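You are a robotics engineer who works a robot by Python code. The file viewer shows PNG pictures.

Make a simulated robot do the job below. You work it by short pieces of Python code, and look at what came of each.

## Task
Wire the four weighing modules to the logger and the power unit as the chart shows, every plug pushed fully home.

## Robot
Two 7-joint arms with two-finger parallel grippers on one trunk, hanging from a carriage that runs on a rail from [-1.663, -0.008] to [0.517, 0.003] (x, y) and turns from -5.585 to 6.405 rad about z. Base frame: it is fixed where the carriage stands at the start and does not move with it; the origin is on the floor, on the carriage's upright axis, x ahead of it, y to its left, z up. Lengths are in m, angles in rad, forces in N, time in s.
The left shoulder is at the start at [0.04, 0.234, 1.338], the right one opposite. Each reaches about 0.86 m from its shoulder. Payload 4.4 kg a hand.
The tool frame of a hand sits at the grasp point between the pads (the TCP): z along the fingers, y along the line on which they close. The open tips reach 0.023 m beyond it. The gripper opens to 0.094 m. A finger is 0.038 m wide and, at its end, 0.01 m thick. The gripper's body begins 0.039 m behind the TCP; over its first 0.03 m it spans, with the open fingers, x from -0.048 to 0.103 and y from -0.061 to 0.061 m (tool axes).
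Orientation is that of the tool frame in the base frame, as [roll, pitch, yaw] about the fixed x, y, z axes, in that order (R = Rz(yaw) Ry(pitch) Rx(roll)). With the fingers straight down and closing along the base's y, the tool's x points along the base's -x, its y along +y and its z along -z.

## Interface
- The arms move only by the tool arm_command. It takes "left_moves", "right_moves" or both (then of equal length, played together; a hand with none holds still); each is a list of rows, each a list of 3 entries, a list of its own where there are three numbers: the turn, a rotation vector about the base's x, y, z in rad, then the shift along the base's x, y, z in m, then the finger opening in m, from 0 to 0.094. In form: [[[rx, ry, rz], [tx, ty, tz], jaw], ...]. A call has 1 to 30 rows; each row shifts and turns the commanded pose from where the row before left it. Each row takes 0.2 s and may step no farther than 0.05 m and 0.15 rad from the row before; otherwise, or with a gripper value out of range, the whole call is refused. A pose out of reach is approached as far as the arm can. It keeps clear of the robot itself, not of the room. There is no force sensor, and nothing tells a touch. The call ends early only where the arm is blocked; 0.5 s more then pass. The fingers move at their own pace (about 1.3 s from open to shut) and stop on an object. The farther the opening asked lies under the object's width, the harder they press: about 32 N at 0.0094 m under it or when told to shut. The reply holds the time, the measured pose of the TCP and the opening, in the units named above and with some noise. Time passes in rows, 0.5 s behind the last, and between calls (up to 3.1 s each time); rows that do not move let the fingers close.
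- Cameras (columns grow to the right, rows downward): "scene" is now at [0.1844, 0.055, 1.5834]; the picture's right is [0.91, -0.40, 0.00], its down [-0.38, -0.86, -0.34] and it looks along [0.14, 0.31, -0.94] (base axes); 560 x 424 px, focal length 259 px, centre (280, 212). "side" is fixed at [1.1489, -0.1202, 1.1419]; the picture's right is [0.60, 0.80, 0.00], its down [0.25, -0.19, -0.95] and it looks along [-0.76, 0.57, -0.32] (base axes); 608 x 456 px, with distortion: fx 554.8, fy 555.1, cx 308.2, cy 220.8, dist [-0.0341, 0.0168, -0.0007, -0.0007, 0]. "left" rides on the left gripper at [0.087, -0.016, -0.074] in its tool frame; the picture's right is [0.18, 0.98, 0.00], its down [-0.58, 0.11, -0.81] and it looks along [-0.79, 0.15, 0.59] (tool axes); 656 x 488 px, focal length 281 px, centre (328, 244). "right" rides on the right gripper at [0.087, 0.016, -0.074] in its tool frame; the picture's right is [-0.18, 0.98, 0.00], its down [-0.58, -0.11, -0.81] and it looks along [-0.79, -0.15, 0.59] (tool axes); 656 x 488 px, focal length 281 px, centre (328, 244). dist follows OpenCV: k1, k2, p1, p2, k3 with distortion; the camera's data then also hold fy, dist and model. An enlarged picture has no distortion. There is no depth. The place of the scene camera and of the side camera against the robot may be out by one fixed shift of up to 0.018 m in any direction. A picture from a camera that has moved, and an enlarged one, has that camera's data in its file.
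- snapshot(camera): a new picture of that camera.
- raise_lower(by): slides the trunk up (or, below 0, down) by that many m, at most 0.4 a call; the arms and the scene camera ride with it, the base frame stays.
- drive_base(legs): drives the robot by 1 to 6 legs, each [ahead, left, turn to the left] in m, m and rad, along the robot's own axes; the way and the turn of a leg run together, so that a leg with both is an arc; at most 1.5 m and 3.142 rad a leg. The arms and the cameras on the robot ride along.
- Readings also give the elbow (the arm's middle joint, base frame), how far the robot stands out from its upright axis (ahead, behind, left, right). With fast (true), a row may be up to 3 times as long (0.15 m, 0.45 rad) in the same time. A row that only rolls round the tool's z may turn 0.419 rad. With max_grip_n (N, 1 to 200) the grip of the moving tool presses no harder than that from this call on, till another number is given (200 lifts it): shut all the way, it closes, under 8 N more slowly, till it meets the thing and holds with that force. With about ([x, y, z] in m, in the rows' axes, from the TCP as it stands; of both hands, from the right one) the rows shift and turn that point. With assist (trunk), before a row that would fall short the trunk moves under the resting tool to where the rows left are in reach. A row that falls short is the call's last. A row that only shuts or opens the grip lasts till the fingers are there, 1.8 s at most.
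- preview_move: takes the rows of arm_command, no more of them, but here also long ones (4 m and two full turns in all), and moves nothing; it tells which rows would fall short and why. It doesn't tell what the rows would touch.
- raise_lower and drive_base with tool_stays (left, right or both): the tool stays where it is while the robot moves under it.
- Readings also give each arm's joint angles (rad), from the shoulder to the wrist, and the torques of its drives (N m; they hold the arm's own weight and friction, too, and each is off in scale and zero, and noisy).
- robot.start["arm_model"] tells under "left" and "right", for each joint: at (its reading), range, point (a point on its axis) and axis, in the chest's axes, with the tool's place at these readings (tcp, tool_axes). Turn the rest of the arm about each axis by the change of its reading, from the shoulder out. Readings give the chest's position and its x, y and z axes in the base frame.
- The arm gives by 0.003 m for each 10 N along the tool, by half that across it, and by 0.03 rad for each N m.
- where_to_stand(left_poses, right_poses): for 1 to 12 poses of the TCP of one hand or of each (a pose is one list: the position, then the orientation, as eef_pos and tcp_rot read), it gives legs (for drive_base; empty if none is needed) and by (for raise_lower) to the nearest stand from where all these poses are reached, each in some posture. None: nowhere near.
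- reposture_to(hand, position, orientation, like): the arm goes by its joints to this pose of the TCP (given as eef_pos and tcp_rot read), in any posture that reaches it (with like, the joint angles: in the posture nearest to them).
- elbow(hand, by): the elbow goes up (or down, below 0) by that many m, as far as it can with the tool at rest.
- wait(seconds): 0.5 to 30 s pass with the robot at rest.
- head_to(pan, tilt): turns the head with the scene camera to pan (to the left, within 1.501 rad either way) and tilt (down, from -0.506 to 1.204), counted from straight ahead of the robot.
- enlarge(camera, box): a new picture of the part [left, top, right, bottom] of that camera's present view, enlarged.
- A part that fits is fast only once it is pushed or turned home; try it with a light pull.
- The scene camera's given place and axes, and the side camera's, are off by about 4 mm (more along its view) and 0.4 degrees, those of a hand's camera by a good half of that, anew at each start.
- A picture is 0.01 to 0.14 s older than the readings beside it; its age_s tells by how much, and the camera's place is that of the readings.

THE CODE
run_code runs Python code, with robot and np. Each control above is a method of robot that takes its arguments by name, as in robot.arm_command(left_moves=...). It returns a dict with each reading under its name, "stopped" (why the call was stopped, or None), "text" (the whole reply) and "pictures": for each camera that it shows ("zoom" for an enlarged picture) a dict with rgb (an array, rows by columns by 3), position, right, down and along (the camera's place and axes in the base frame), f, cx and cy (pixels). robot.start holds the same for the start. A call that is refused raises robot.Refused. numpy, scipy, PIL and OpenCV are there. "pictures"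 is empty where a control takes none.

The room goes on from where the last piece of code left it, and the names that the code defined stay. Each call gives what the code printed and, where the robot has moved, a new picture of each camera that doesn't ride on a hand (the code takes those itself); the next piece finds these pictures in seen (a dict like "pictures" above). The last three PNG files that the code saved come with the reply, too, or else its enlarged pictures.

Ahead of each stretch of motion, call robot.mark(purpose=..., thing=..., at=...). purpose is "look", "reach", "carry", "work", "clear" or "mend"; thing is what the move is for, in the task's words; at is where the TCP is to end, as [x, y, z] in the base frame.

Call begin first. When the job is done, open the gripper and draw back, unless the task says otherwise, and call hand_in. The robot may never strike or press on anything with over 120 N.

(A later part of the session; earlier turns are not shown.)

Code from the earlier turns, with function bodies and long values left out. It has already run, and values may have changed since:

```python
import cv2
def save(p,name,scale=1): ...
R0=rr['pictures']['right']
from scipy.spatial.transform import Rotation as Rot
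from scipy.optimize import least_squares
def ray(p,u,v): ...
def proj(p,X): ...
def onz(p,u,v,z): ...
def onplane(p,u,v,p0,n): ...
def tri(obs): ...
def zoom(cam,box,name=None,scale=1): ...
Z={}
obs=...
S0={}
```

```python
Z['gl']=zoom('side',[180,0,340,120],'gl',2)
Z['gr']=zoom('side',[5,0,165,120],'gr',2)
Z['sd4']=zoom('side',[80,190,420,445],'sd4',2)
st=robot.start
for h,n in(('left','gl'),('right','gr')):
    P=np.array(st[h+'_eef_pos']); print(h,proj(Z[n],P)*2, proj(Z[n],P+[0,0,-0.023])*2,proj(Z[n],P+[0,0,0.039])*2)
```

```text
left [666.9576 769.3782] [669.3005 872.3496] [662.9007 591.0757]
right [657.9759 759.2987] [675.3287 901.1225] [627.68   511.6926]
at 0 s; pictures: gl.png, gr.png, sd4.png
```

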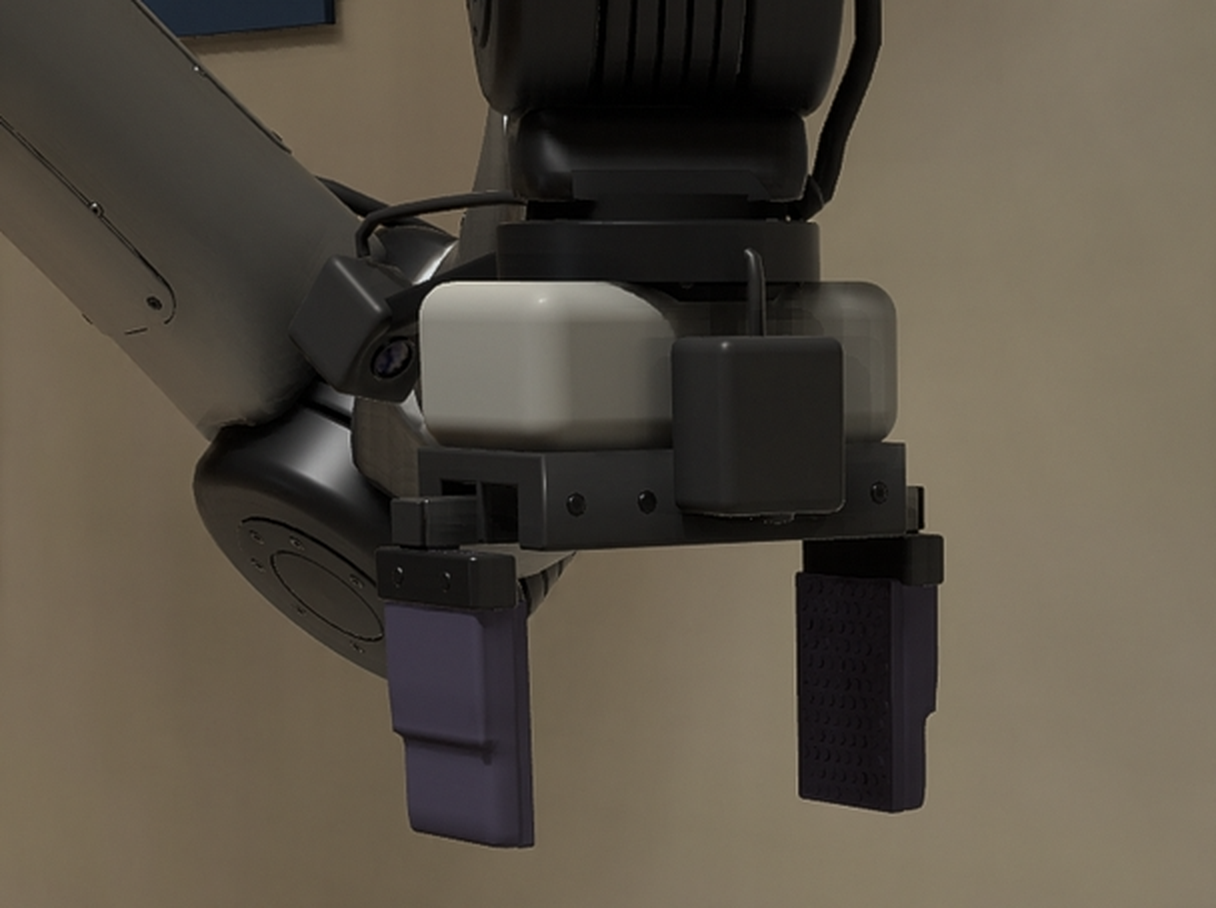

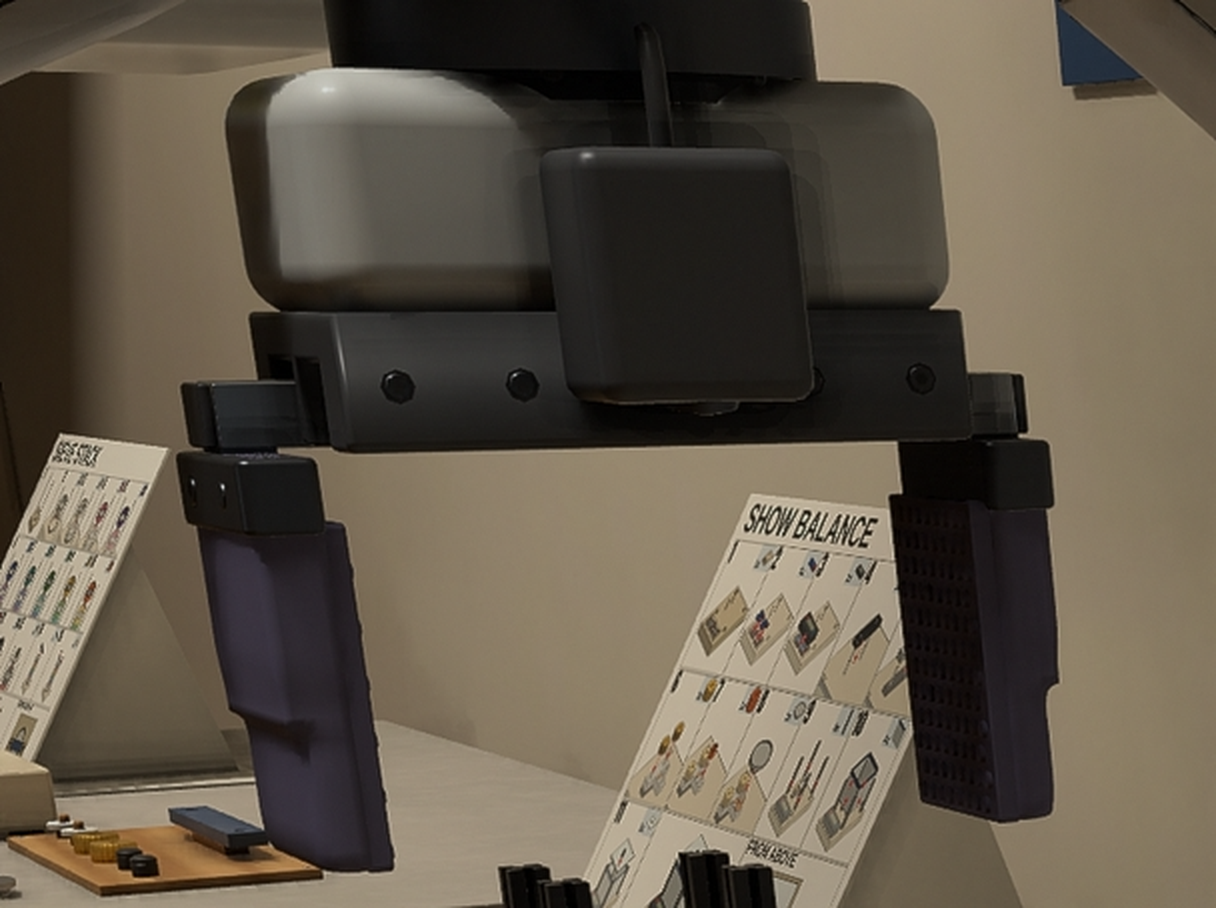

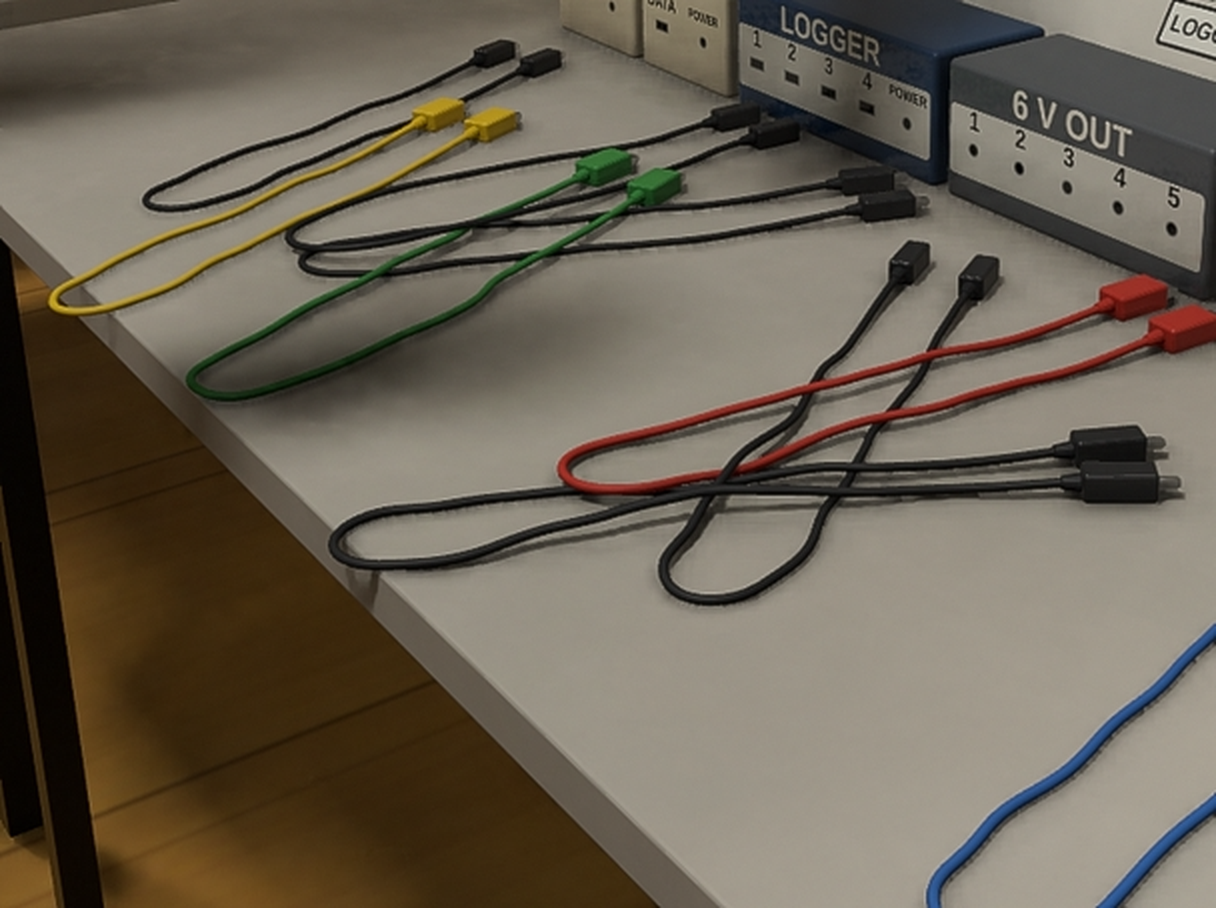

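```python
def blob(p,u,v,rad,frac=0.5,dbg=False):
    # centroid of the dark blob nearest (u,v) in continuous pixel coordinates
    g=np.asarray(p['rgb']).astype(float).mean(2); H,W=g.shape
    u0,u1=int(max(0,u-rad)),int(min(W,u+rad+1)); v0,v1=int(max(0,v-rad)),int(min(H,v+rad+1))
    w=g[v0:v1,u0:u1]; K=4
    w=cv2.resize(w,None,fx=K,fy=K,interpolation=cv2.INTER_CUBIC)
    bg=np.percentile(w,65); cu,cv_=int((u-u0)*K),int((v-v0)*K)
    m=max(4,int(rad*K*0.25)); c=w[max(0,cv_-m):cv_+m+1,max(0,cu-m):cu+m+1]; fg=np.percentile(c,15)
    b=(w<fg+(bg-fg)*frac).astype(np.uint8)
    n,lab,stt,cen=cv2.connectedComponentsWithStats(b)
    best=None
    for i in range(1,n):
        if stt[i,4]<20: continue
        d=np.hypot(cen[i,0]-cu,cen[i,1]-cv_)
        if best is None or d<best[0]: best=(d,i)
    i=best[1]; cnt,_=cv2.findContours((lab==i).astype(np.uint8),cv2.RETR_EXTERNAL,cv2.CHAIN_APPROX_NONE)
    hull=cv2.convexHull(cnt[0]); M=cv2.moments(hull)
    return np.array([u0+(M['m10']/M['m00']+0.5)/K, v0+(M['m01']/M['m00']+0.5)/K])
extra={'Lp':[('l1',1008,310)],'O1':[('l1',850,619)],'O2':[('l1',769,777),('sd2',693,426)],'O3':[('l1',699,914),('l2',1016,27),('sd2',803,470)],
'O4':[('l2',946,163)],'O5':[('l2',884,283)],'Cd':[('l2',799,451)],'Cp':[('l2',740,564)],'Dd':[('l2',676,690)],'Dp':[('l2',633,774),('r1',1147,736)],
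'L4':[('l1',1138,60)]}
OB=[]
for k in list(obs)+['O2','O3']:
    if 'corner' in k or 'top' in k: continue
    for n,u,v in obs.get(k,[])+extra.get(k,[]):
        rad=14 if k[1]=='d' or k in('L1','L2','L3','L4') else 11
        if n=='l1' and k=='L4': q=np.array([u/2,v/2])
        else:
            if n in('sd3','r1','l1'): rad+=4
            q=blob(Z[n],u/2,v/2,rad)
        if np.abs(q-[u/2,v/2]).max()>1.2: print('diff',k,n,q*2,u,v); q=np.array([u/2,v/2])
        OB.append((k,n,q))
# plug tips / corners
for k,o in {'t_bl1':[('sc3',652,460),('l2',478,630),('r1',878,590)],'t_bl2':[('sc3',724,412),('l2',479,702),('r1',826,713)],
 't_k5a':[('sc3',586,650),('sd3',192,600),('l2',295,456)],'t_k5b':[('sc3',670,665),('sd3',218,668),('l2',215,508)],
 't_k3b':[('sc2',568,309),('sd2',487,499),('l1',737,492)]}.items():
    for n,u,v in o: OB.append((k,n,np.array([u/2,v/2])))
camof=lambda n:{'sc':'scene','sd':'side','gl':'side','gr':'side'}.get(n[:2],{'l':'left','r':'right'}.get(n[0]))
def adj(p,dp,dr):
    q=dict(p); Rm=Rot.from_rotvec(dr).as_matrix(); q['position']=np.array(p['position'])+dp
    for a in('right','down','along'): q[a]=Rm@np.array(p[a])
    return q
keys=sorted(set(k for k,_,_ in OB)); cams=['scene','side','left','right']
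X0=np.array([tri([(Z[n],*q) for kk,n,q in OB if kk==k])[0] for k in keys])
# finger pad corners (tool frame known)
FO=[('gl','left',[-0.019,-0.047,0.023],(534,845)),('gl','left',[0.019,0.047,0.023],(799,797)),('gl','left',[-0.019,0.047,0.023],(893,811)),
    ('gr','right',[-0.019,-0.047,0.023],(393,871)),('gr','right',[0.019,0.047,0.023],(921,803)),('gr','right',[-0.019,0.047,0.023],(1000,821))]
def Rof(rpy): return Rot.from_euler('xyz',rpy).as_matrix()
def res(x):
    c=x[:24].reshape(4,6); sh=x[24:27]; X=x[27:].reshape(-1,3); r=[]
    P={n:adj(Z[n],c[cams.index(camof(n)),:3]+(sh if camof(n) in('scene','side') else 0),c[cams.index(camof(n)),3:]) for n in Z}
    for k,n,q in OB: r+=list((proj(P[n],X[keys.index(k)])-q)/(1.5 if k[0]=='t' else 0.5))
    for n,h,t,q in FO: r+=list((proj(P[n],np.array(st[h+'_eef_pos'])+Rof(st[h+'_tcp_rot'])@t)-np.array(q)/2)/3)
    for i in range(4):
        s=1 if i<2 else 0.6
        r+=list(c[i,:3]/(0.004*s))+list(c[i,3:]/(0.006*s))
    r+=list(sh/0.012)
    return np.array(r)
sol=least_squares(res,np.r_[np.zeros(27),X0.ravel()])
x=sol.x; c=x[:24].reshape(4,6); sh=x[24:27]; print(c,sh,sol.cost,np.abs(sol.fun).max())
S1={k:X for k,X in zip(keys,x[27:].reshape(-1,3))}
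for k in keys: print(k,S1[k])
COR={cam:(c[i,:3]+(sh if i<2 else 0),c[i,3:]) for i,cam in enumerate(cams)}
ZA={n:adj(Z[n],*COR[camof(n)]) for n in Z}
for k in('Dcorner','Dtop','Acorner'): print(k,tri([(ZA[n],u/2,v/2) for n,u,v in obs[k]]))
```

```text
[[ 0.0002 -0.0006 -0.0018 -0.002  -0.0018  0.0017]
 [-0.0005  0.0004  0.0004 -0.0014  0.0016 -0.0019]
 [-0.002  -0.0022 -0.0006 -0.0026  0.0015 -0.0007]
 [ 0.0003 -0.      0.001   0.0013 -0.0012 -0.0007]] [-0.0026 -0.0017 -0.0126] 5.915862078720063 1.1287088284866893
Ad [-0.0094  0.5471  0.7748]
Ap [0.0382 0.5473 0.7747]
Bd [0.0998 0.5476 0.7746]
Bp [0.1473 0.5479 0.7745]
Cd [0.6064 0.5505 0.7733]
Cp [0.6541 0.5508 0.7732]
Dd [0.7159 0.5512 0.773 ]
Dp [0.7636 0.5515 0.773 ]
L1 [0.206  0.5482 0.7744]
L2 [0.2416 0.5485 0.7742]
L3 [0.2775 0.5487 0.7741]
L4 [0.3131 0.5489 0.774 ]
Lp [0.3488 0.549  0.7739]
O1 [0.4045 0.5493 0.7738]
O2 [0.4403 0.5495 0.7738]
O3 [0.4761 0.5497 0.7737]
O4 [0.5119 0.5499 0.7736]
O5 [0.5476 0.5501 0.7736]
t_bl1 [0.7314 0.4937 0.747 ]
t_bl2 [0.77   0.5026 0.7465]
t_k3b [0.3956 0.5259 0.7478]
t_k5a [0.6616 0.4261 0.7469]
t_k5b [0.6881 0.4065 0.747 ]
Dcorner (array([0.7886, 0.5531, 0.7415]), [1.1, 1.1])
Dtop (array([0.7879, 0.5542, 0.8163]), [0.5, 0.5])
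Acorner (array([-0.0329,  0.549 ,  0.7434]), [0.0, 0.0])
at 0 s; pictures: none, as the robot has not moved
```

```python
def topdown(ps,z,x0,x1,y0,y1,s,grid=0.05):
    xs=np.arange(x0,x1,1/s)+0.5/s; ys=np.arange(y1,y0,-1/s)-0.5/s
    G=np.stack(np.meshgrid(xs,ys),-1); G=np.concatenate([G,np.full(G.shape[:2]+(1,),z)],-1)
    out=np.zeros(G.shape,np.uint8)
    for p in ps:
        uv=proj(p,G).astype(np.float32)-0.5; H,W=p['rgb'].shape[:2]
        im=cv2.remap(np.asarray(p['rgb']),uv[...,0],uv[...,1],cv2.INTER_CUBIC)
        ok=(uv[...,0]>=1)&(uv[...,0]<W-2)&(uv[...,1]>=1)&(uv[...,1]<H-2)&(((G-p['position'])@p['along'])>0)
        out[ok]=im[ok]
    if grid:
        for gx in np.arange(np.ceil(x0/grid)*grid,x1,grid):
            u=int((gx-x0)*s); cv2.line(out,(u,0),(u,8),(255,0,255),1); cv2.putText(out,'%.2f'%gx,(u-16,22),0,0.4,(255,0,255),1)
        for gy in np.arange(np.ceil(y0/grid)*grid,y1,grid):
            v=int((y1-gy)*s); cv2.line(out,(0,v),(8,v),(255,0,255),1); cv2.putText(out,'%.2f'%gy,(10,v+4),0,0.4,(255,0,255),1)
    return out
sc=[adj(zoom('scene',b),*COR['scene']) for b in([130,60,460,310],[160,180,310,293],[220,150,370,263],[300,100,450,213])]+[ZA['sc1'],ZA['sc2'],ZA['sc3']]
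save(topdown(sc,0.743,-0.1,0.9,0.12,0.68,1500),'td_scene')
sd=[adj(zoom('side',b),*COR['side']) for b in([60,100,535,456],[80,190,300,355],[160,240,420,435],[320,280,555,456])]
save(topdown(sd,0.743,-0.1,0.9,0.12,0.68,1500),'td_side')
save(topdown([adj(R0,*COR['right']),adj(zoom('right',[350,0,656,228]),*COR['right'])],0.743,0.4,1.0,0.12,0.68,1500),'td_r')
```

```text
at 0 s; pictures: td_scene.png, td_side.png, td_r.png
```

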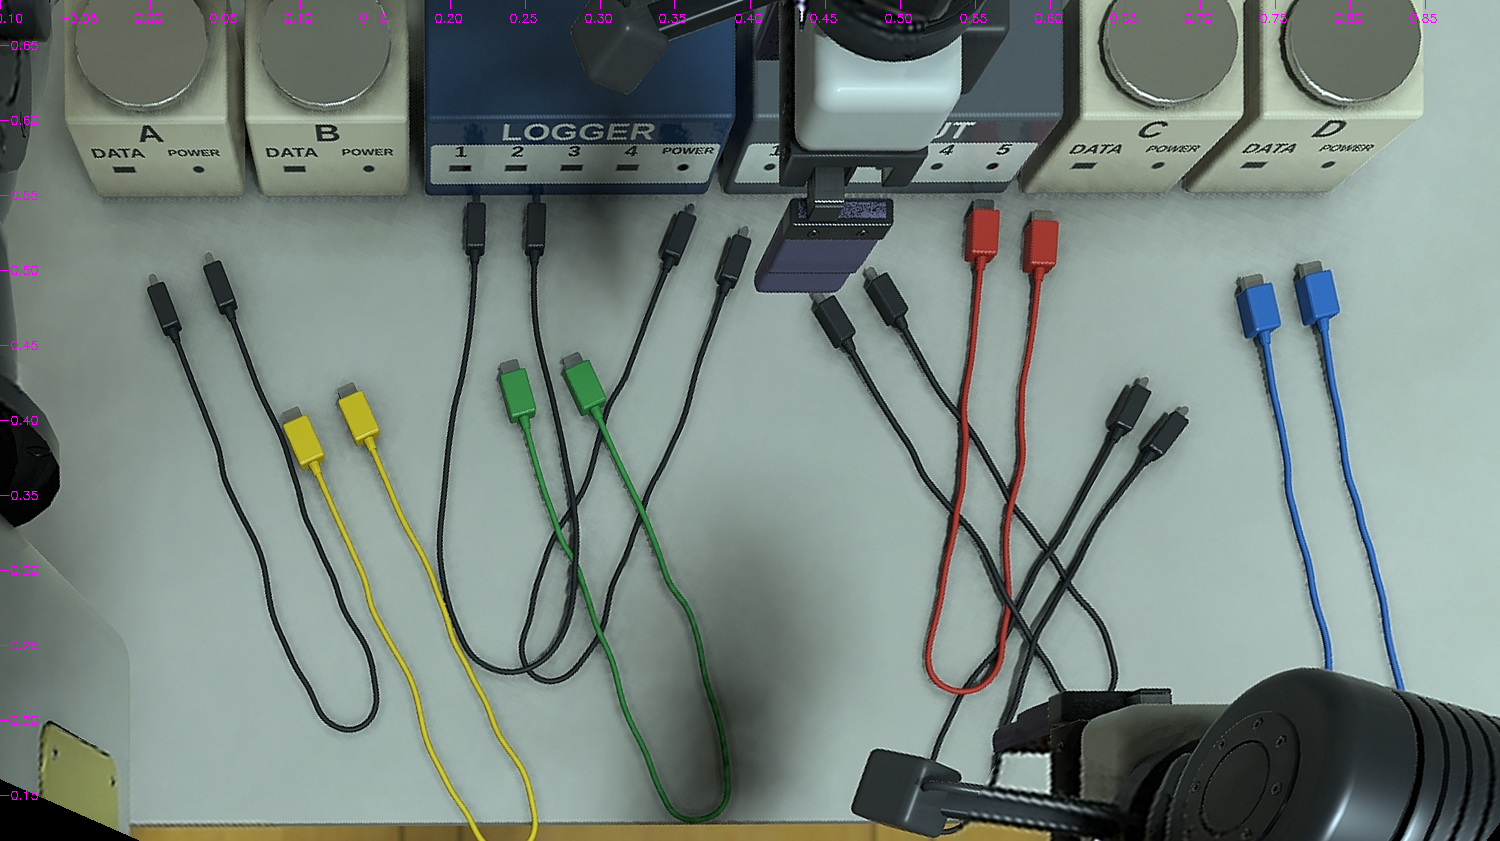

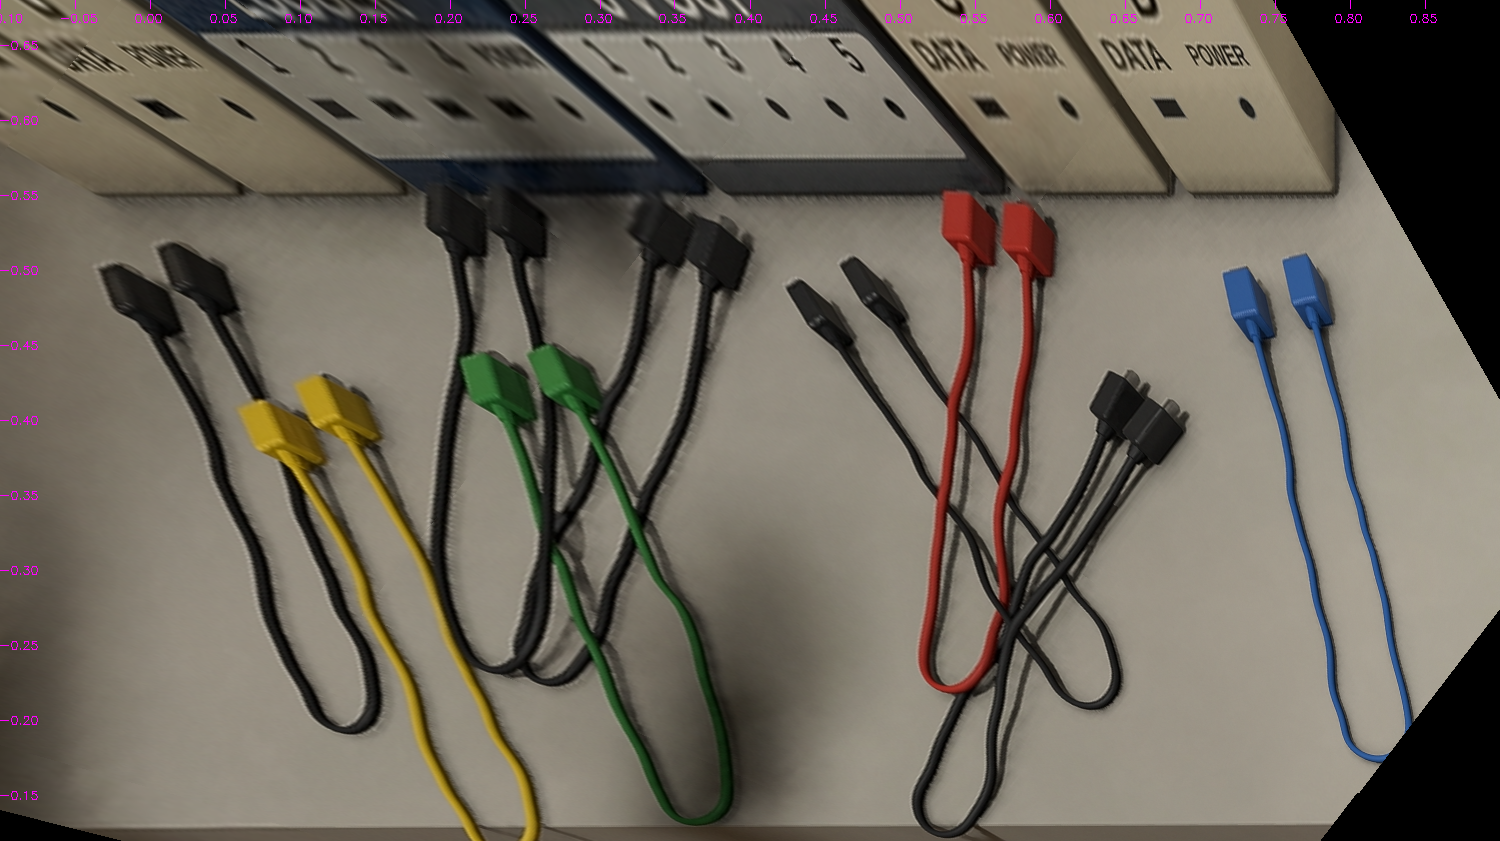

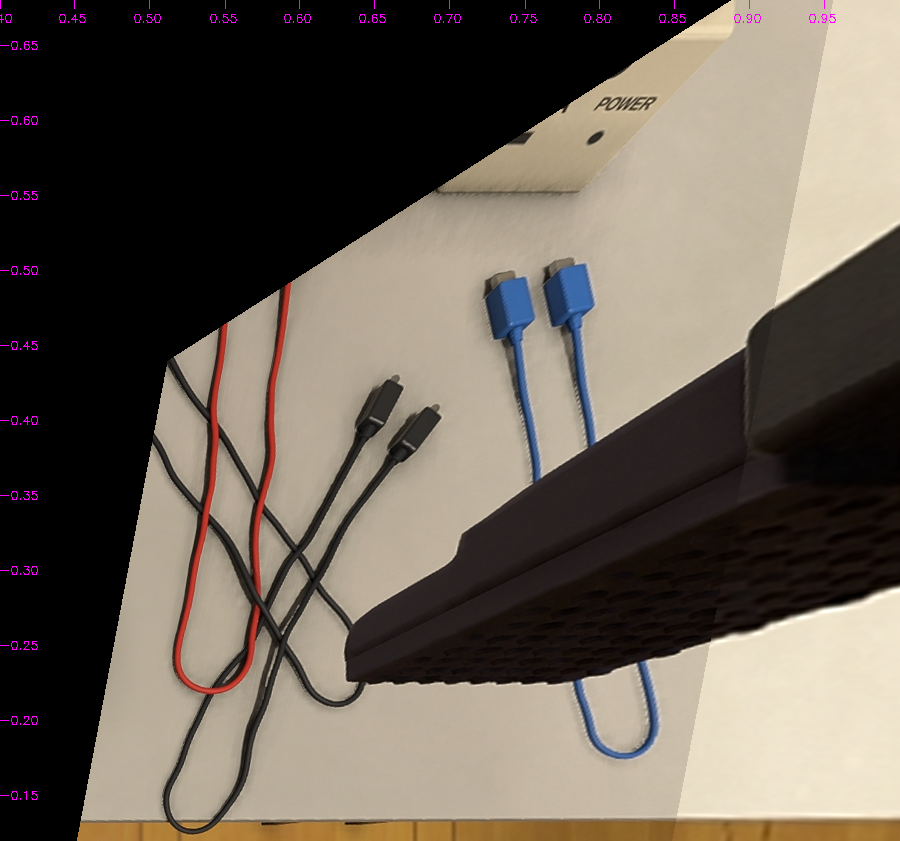

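```python
z=zoom('side',[225,290,345,380],'x1',2)
z=zoom('right',[425,30,565,134],'x2',2)
z=zoom('side',[150,222,270,312],'x3',2)
```

```text
at 0 s; pictures: x1.png, x2.png, x3.png
```

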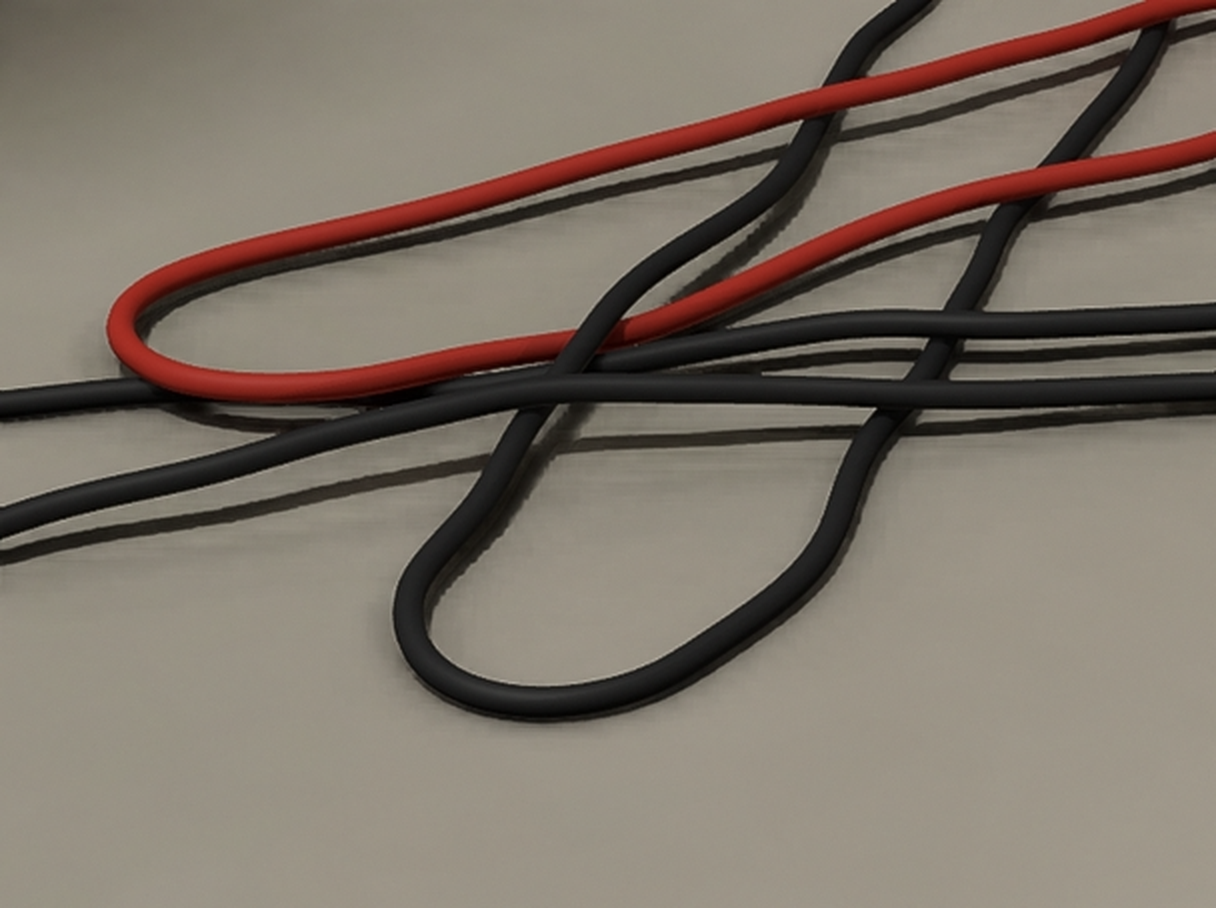

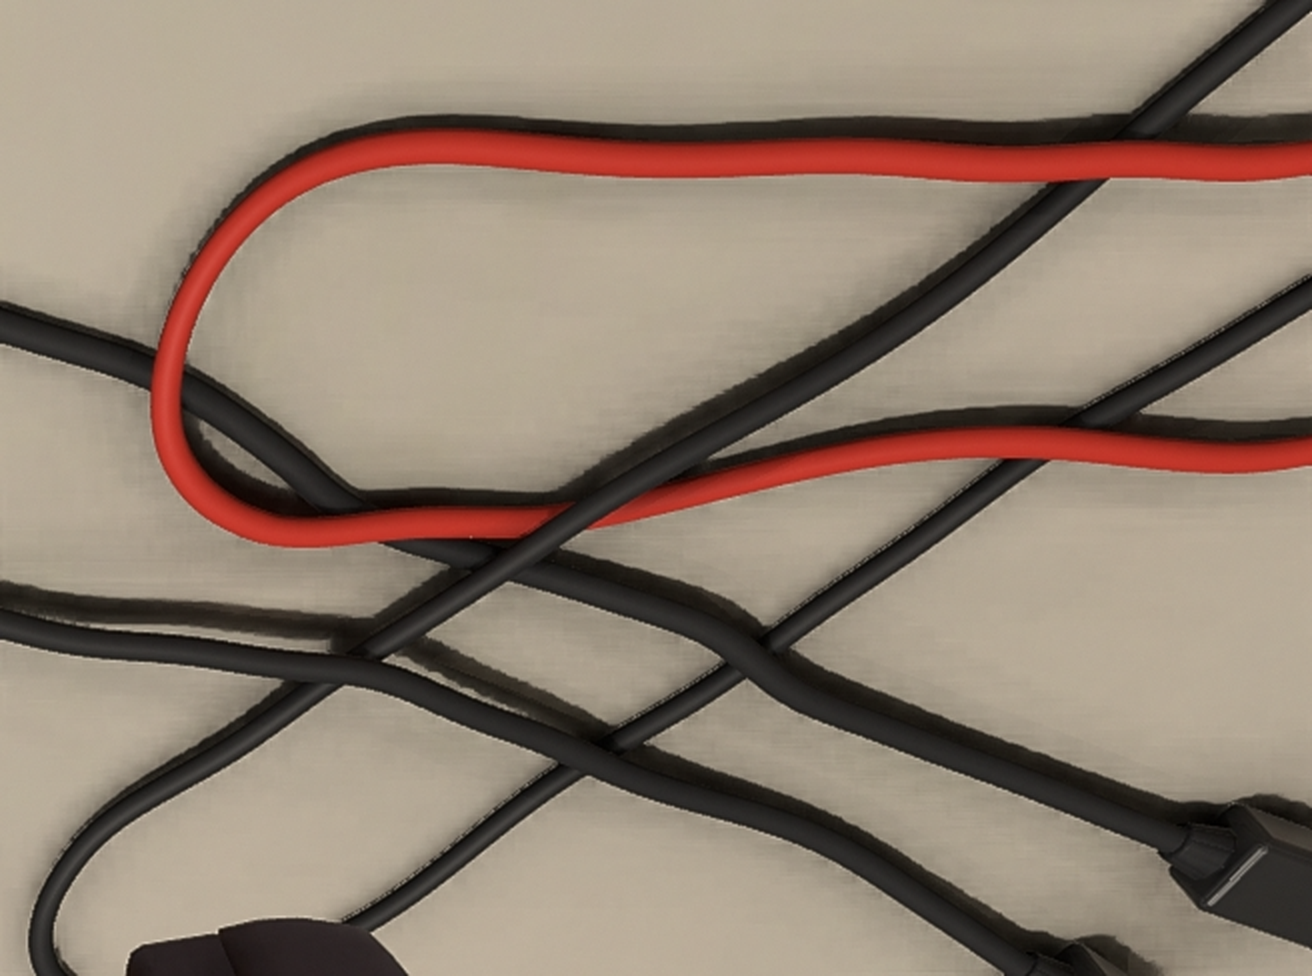

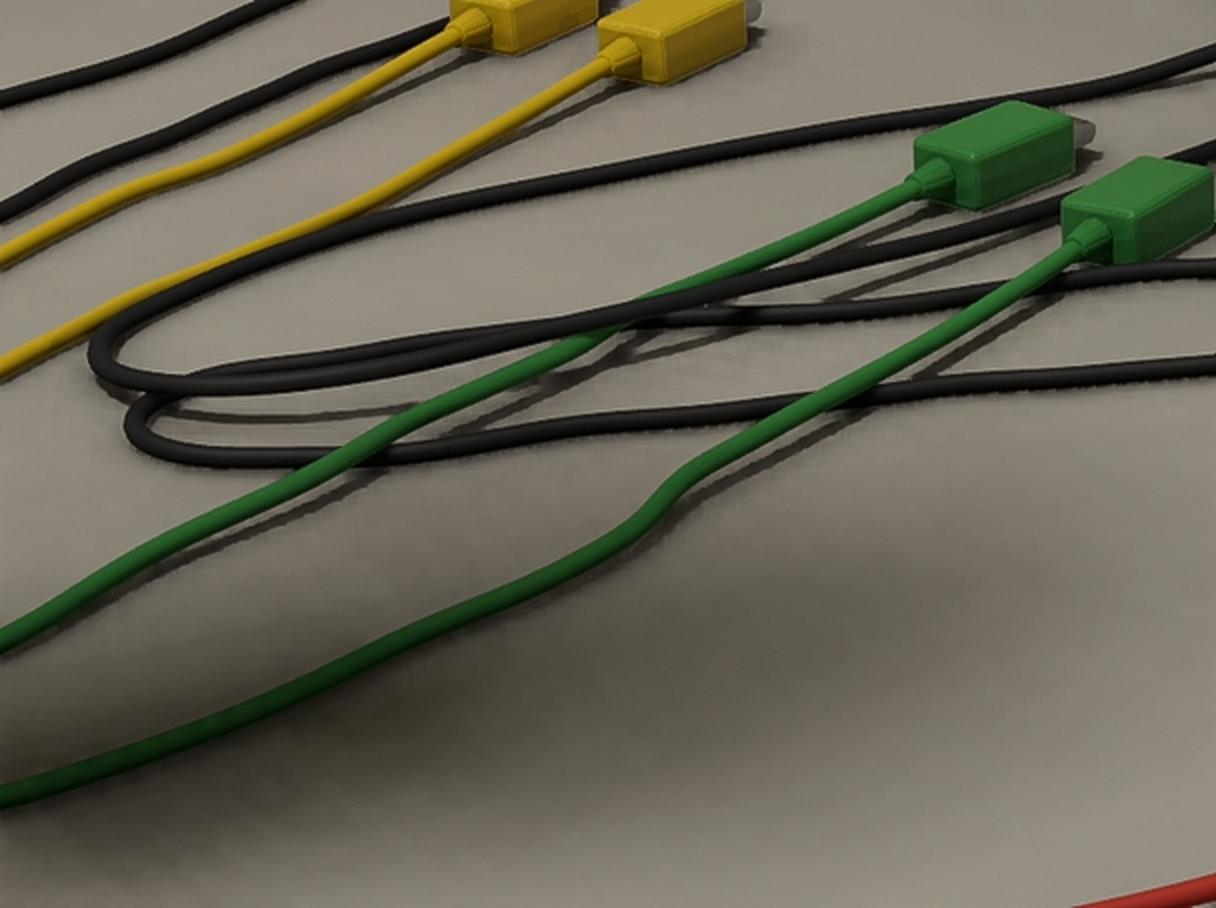

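```python
z=zoom('scene',[235,180,328,250],'x4',2)
z=zoom('scene',[225,150,318,220],'x5',2)
z=zoom('side',[430,270,531,346],'x6',2)
```

```text
at 0 s; pictures: x4.png, x5.png, x6.png
```

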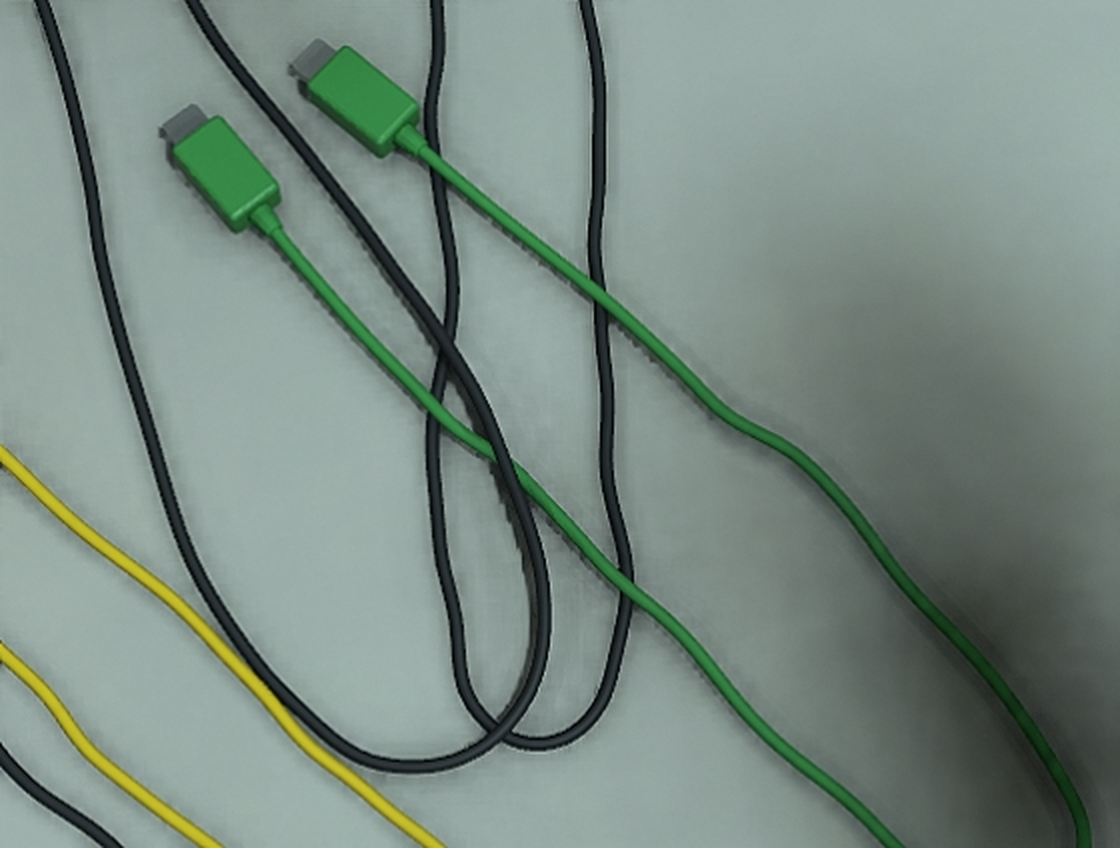

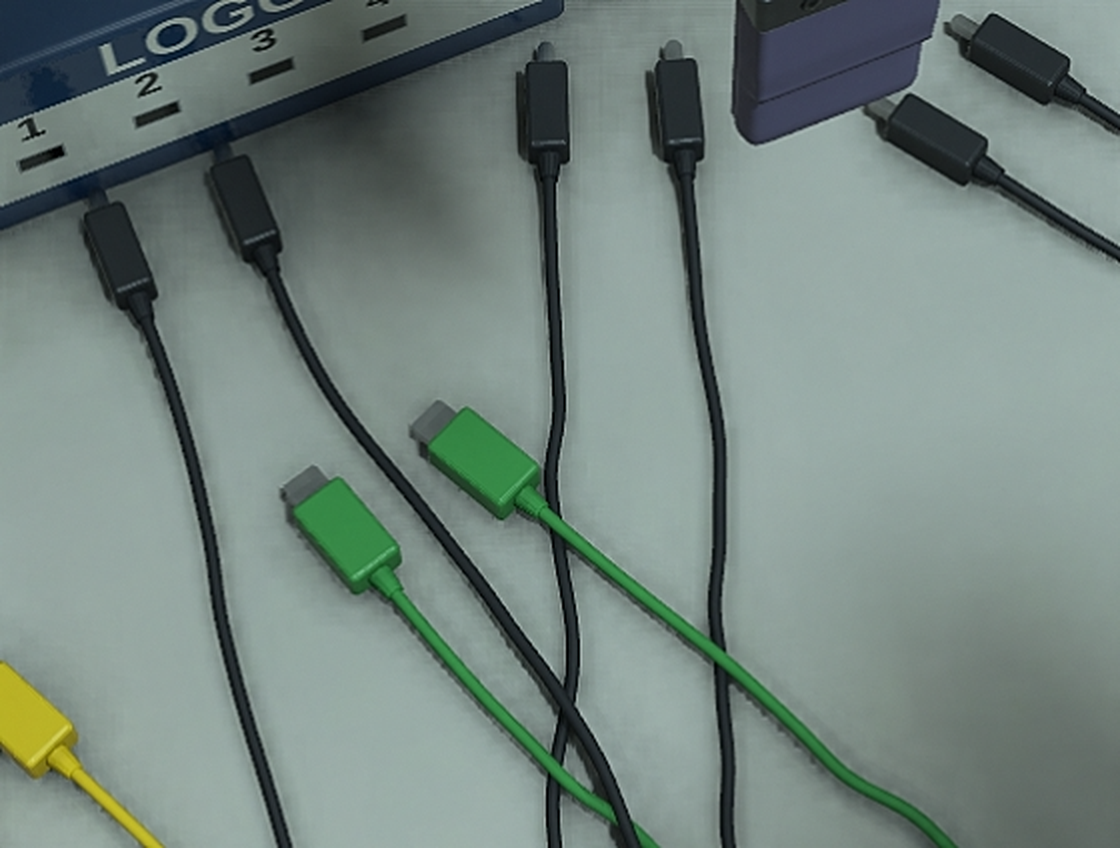

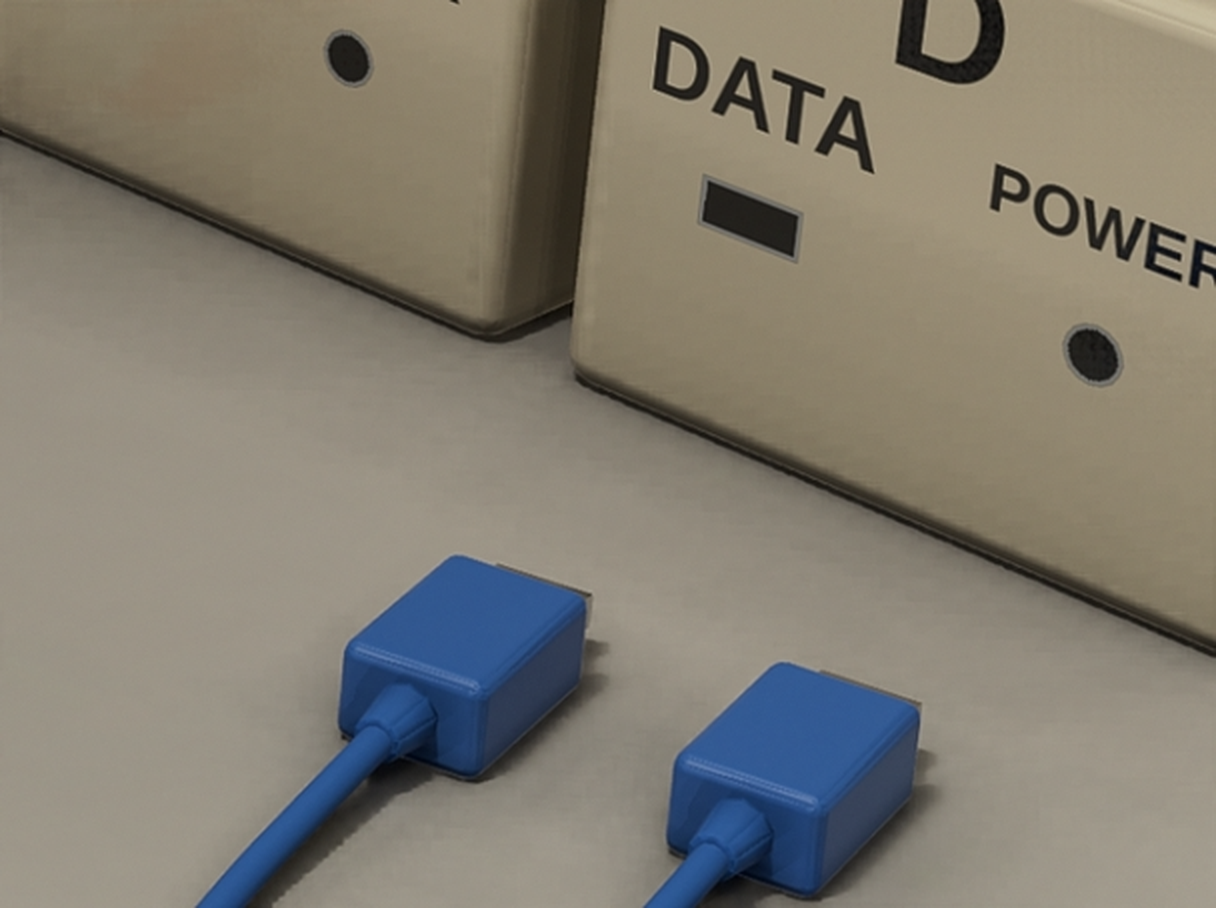

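```python
# gripper box geometry from the side camera
for n,h,pts in(('gl','left',[(676,510),(845,510),(676,338)]),('gr','right',[(570,400),(815,398),(545,152)])):
    P=np.array(st[h+'_eef_pos']); Rm=Rof(st[h+'_tcp_rot'])
    for u,v in pts: print(h,Rm.T@(onplane(ZA[n],u/2,v/2,P+Rm@[-0.048,0,0],Rm[:,0])-P))
for n,h,pts in(('gl','left',[(548,548),(905,533)]),('gr','right',[(350,451),(972,437)])):
    P=np.array(st[h+'_eef_pos']); Rm=Rof(st[h+'_tcp_rot'])
    for u,v in pts: print(h,'rail',Rm.T@(onplane(ZA[n],u/2,v/2,P+Rm@[0,0,-0.039],Rm[:,2])-P),Rm.T@(onplane(ZA[n],u/2,v/2,P+Rm@[-0.022,0,0],Rm[:,0])-P))
nrm=np.array([-0.0057,1,0]); 
for n,u,v in(('sd2',503,168),('sd2',500,466),('sd2',1135,388),('sd2',1118,732),('sd3',1012,372),('sd3',972,665)):
    print(n,onplane(ZA[n],u/2,v/2,S1['O1']+[0,0.001,0],nrm))
print('pan',tri([(ZA['sc3'],606/2,123/2),(ZA['sd3'],926/2,224/2)]))
z=adj(zoom('side',[430,270,531,346]),*COR['side'])
for u,v in[(708,179),(797,216),(794,257),(704,219),(1093,329),(1093,381),(1068,350),(1118,360)]: print(onplane(z,u/2,v/2,S1['Dd'],nrm))
z1=zoom('side',[345,290,446,366],'p1',2); z2=zoom('right',[520,130,630,212],'p2',2); z3=zoom('scene',[340,100,433,170],'p3',2)
```

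```text
left [-0.048  -0.0289 -0.0476]
left [-0.048   0.0143 -0.0462]
left [-0.048  -0.0279 -0.0816]
right [-0.048  -0.0209 -0.0461]
right [-0.048   0.015  -0.0457]
right [-0.048  -0.02   -0.0803]
left rail [-0.0167 -0.041  -0.039 ] [-0.022  -0.0443 -0.0394]
left rail [-0.0216  0.0497 -0.039 ] [-0.022   0.0494 -0.039 ]
right rail [-0.0281 -0.0475 -0.039 ] [-0.022  -0.0461 -0.0388]
right rail [-0.0329  0.0443 -0.039 ] [-0.022   0.0484 -0.0386]
sd2 [0.3713 0.5501 0.8191]
sd2 [0.3722 0.5501 0.7436]
sd2 [0.5688 0.5512 0.8192]
sd2 [0.5703 0.5512 0.7428]
sd3 [0.7892 0.5525 0.8176]
sd3 [0.7898 0.5525 0.743 ]
pan (array([0.7398, 0.5947, 0.8277]), [0.2, 0.2])
[0.7093 0.5512 0.776 ]
[0.7223 0.5513 0.7758]
[0.7225 0.5513 0.7702]
[0.7094 0.5512 0.7705]
[0.7632 0.5515 0.7762]
[0.764  0.5515 0.7696]
[0.7603 0.5515 0.7723]
[0.7668 0.5515 0.7735]
at 0 s; pictures: p1.png, p2.png, p3.png
```

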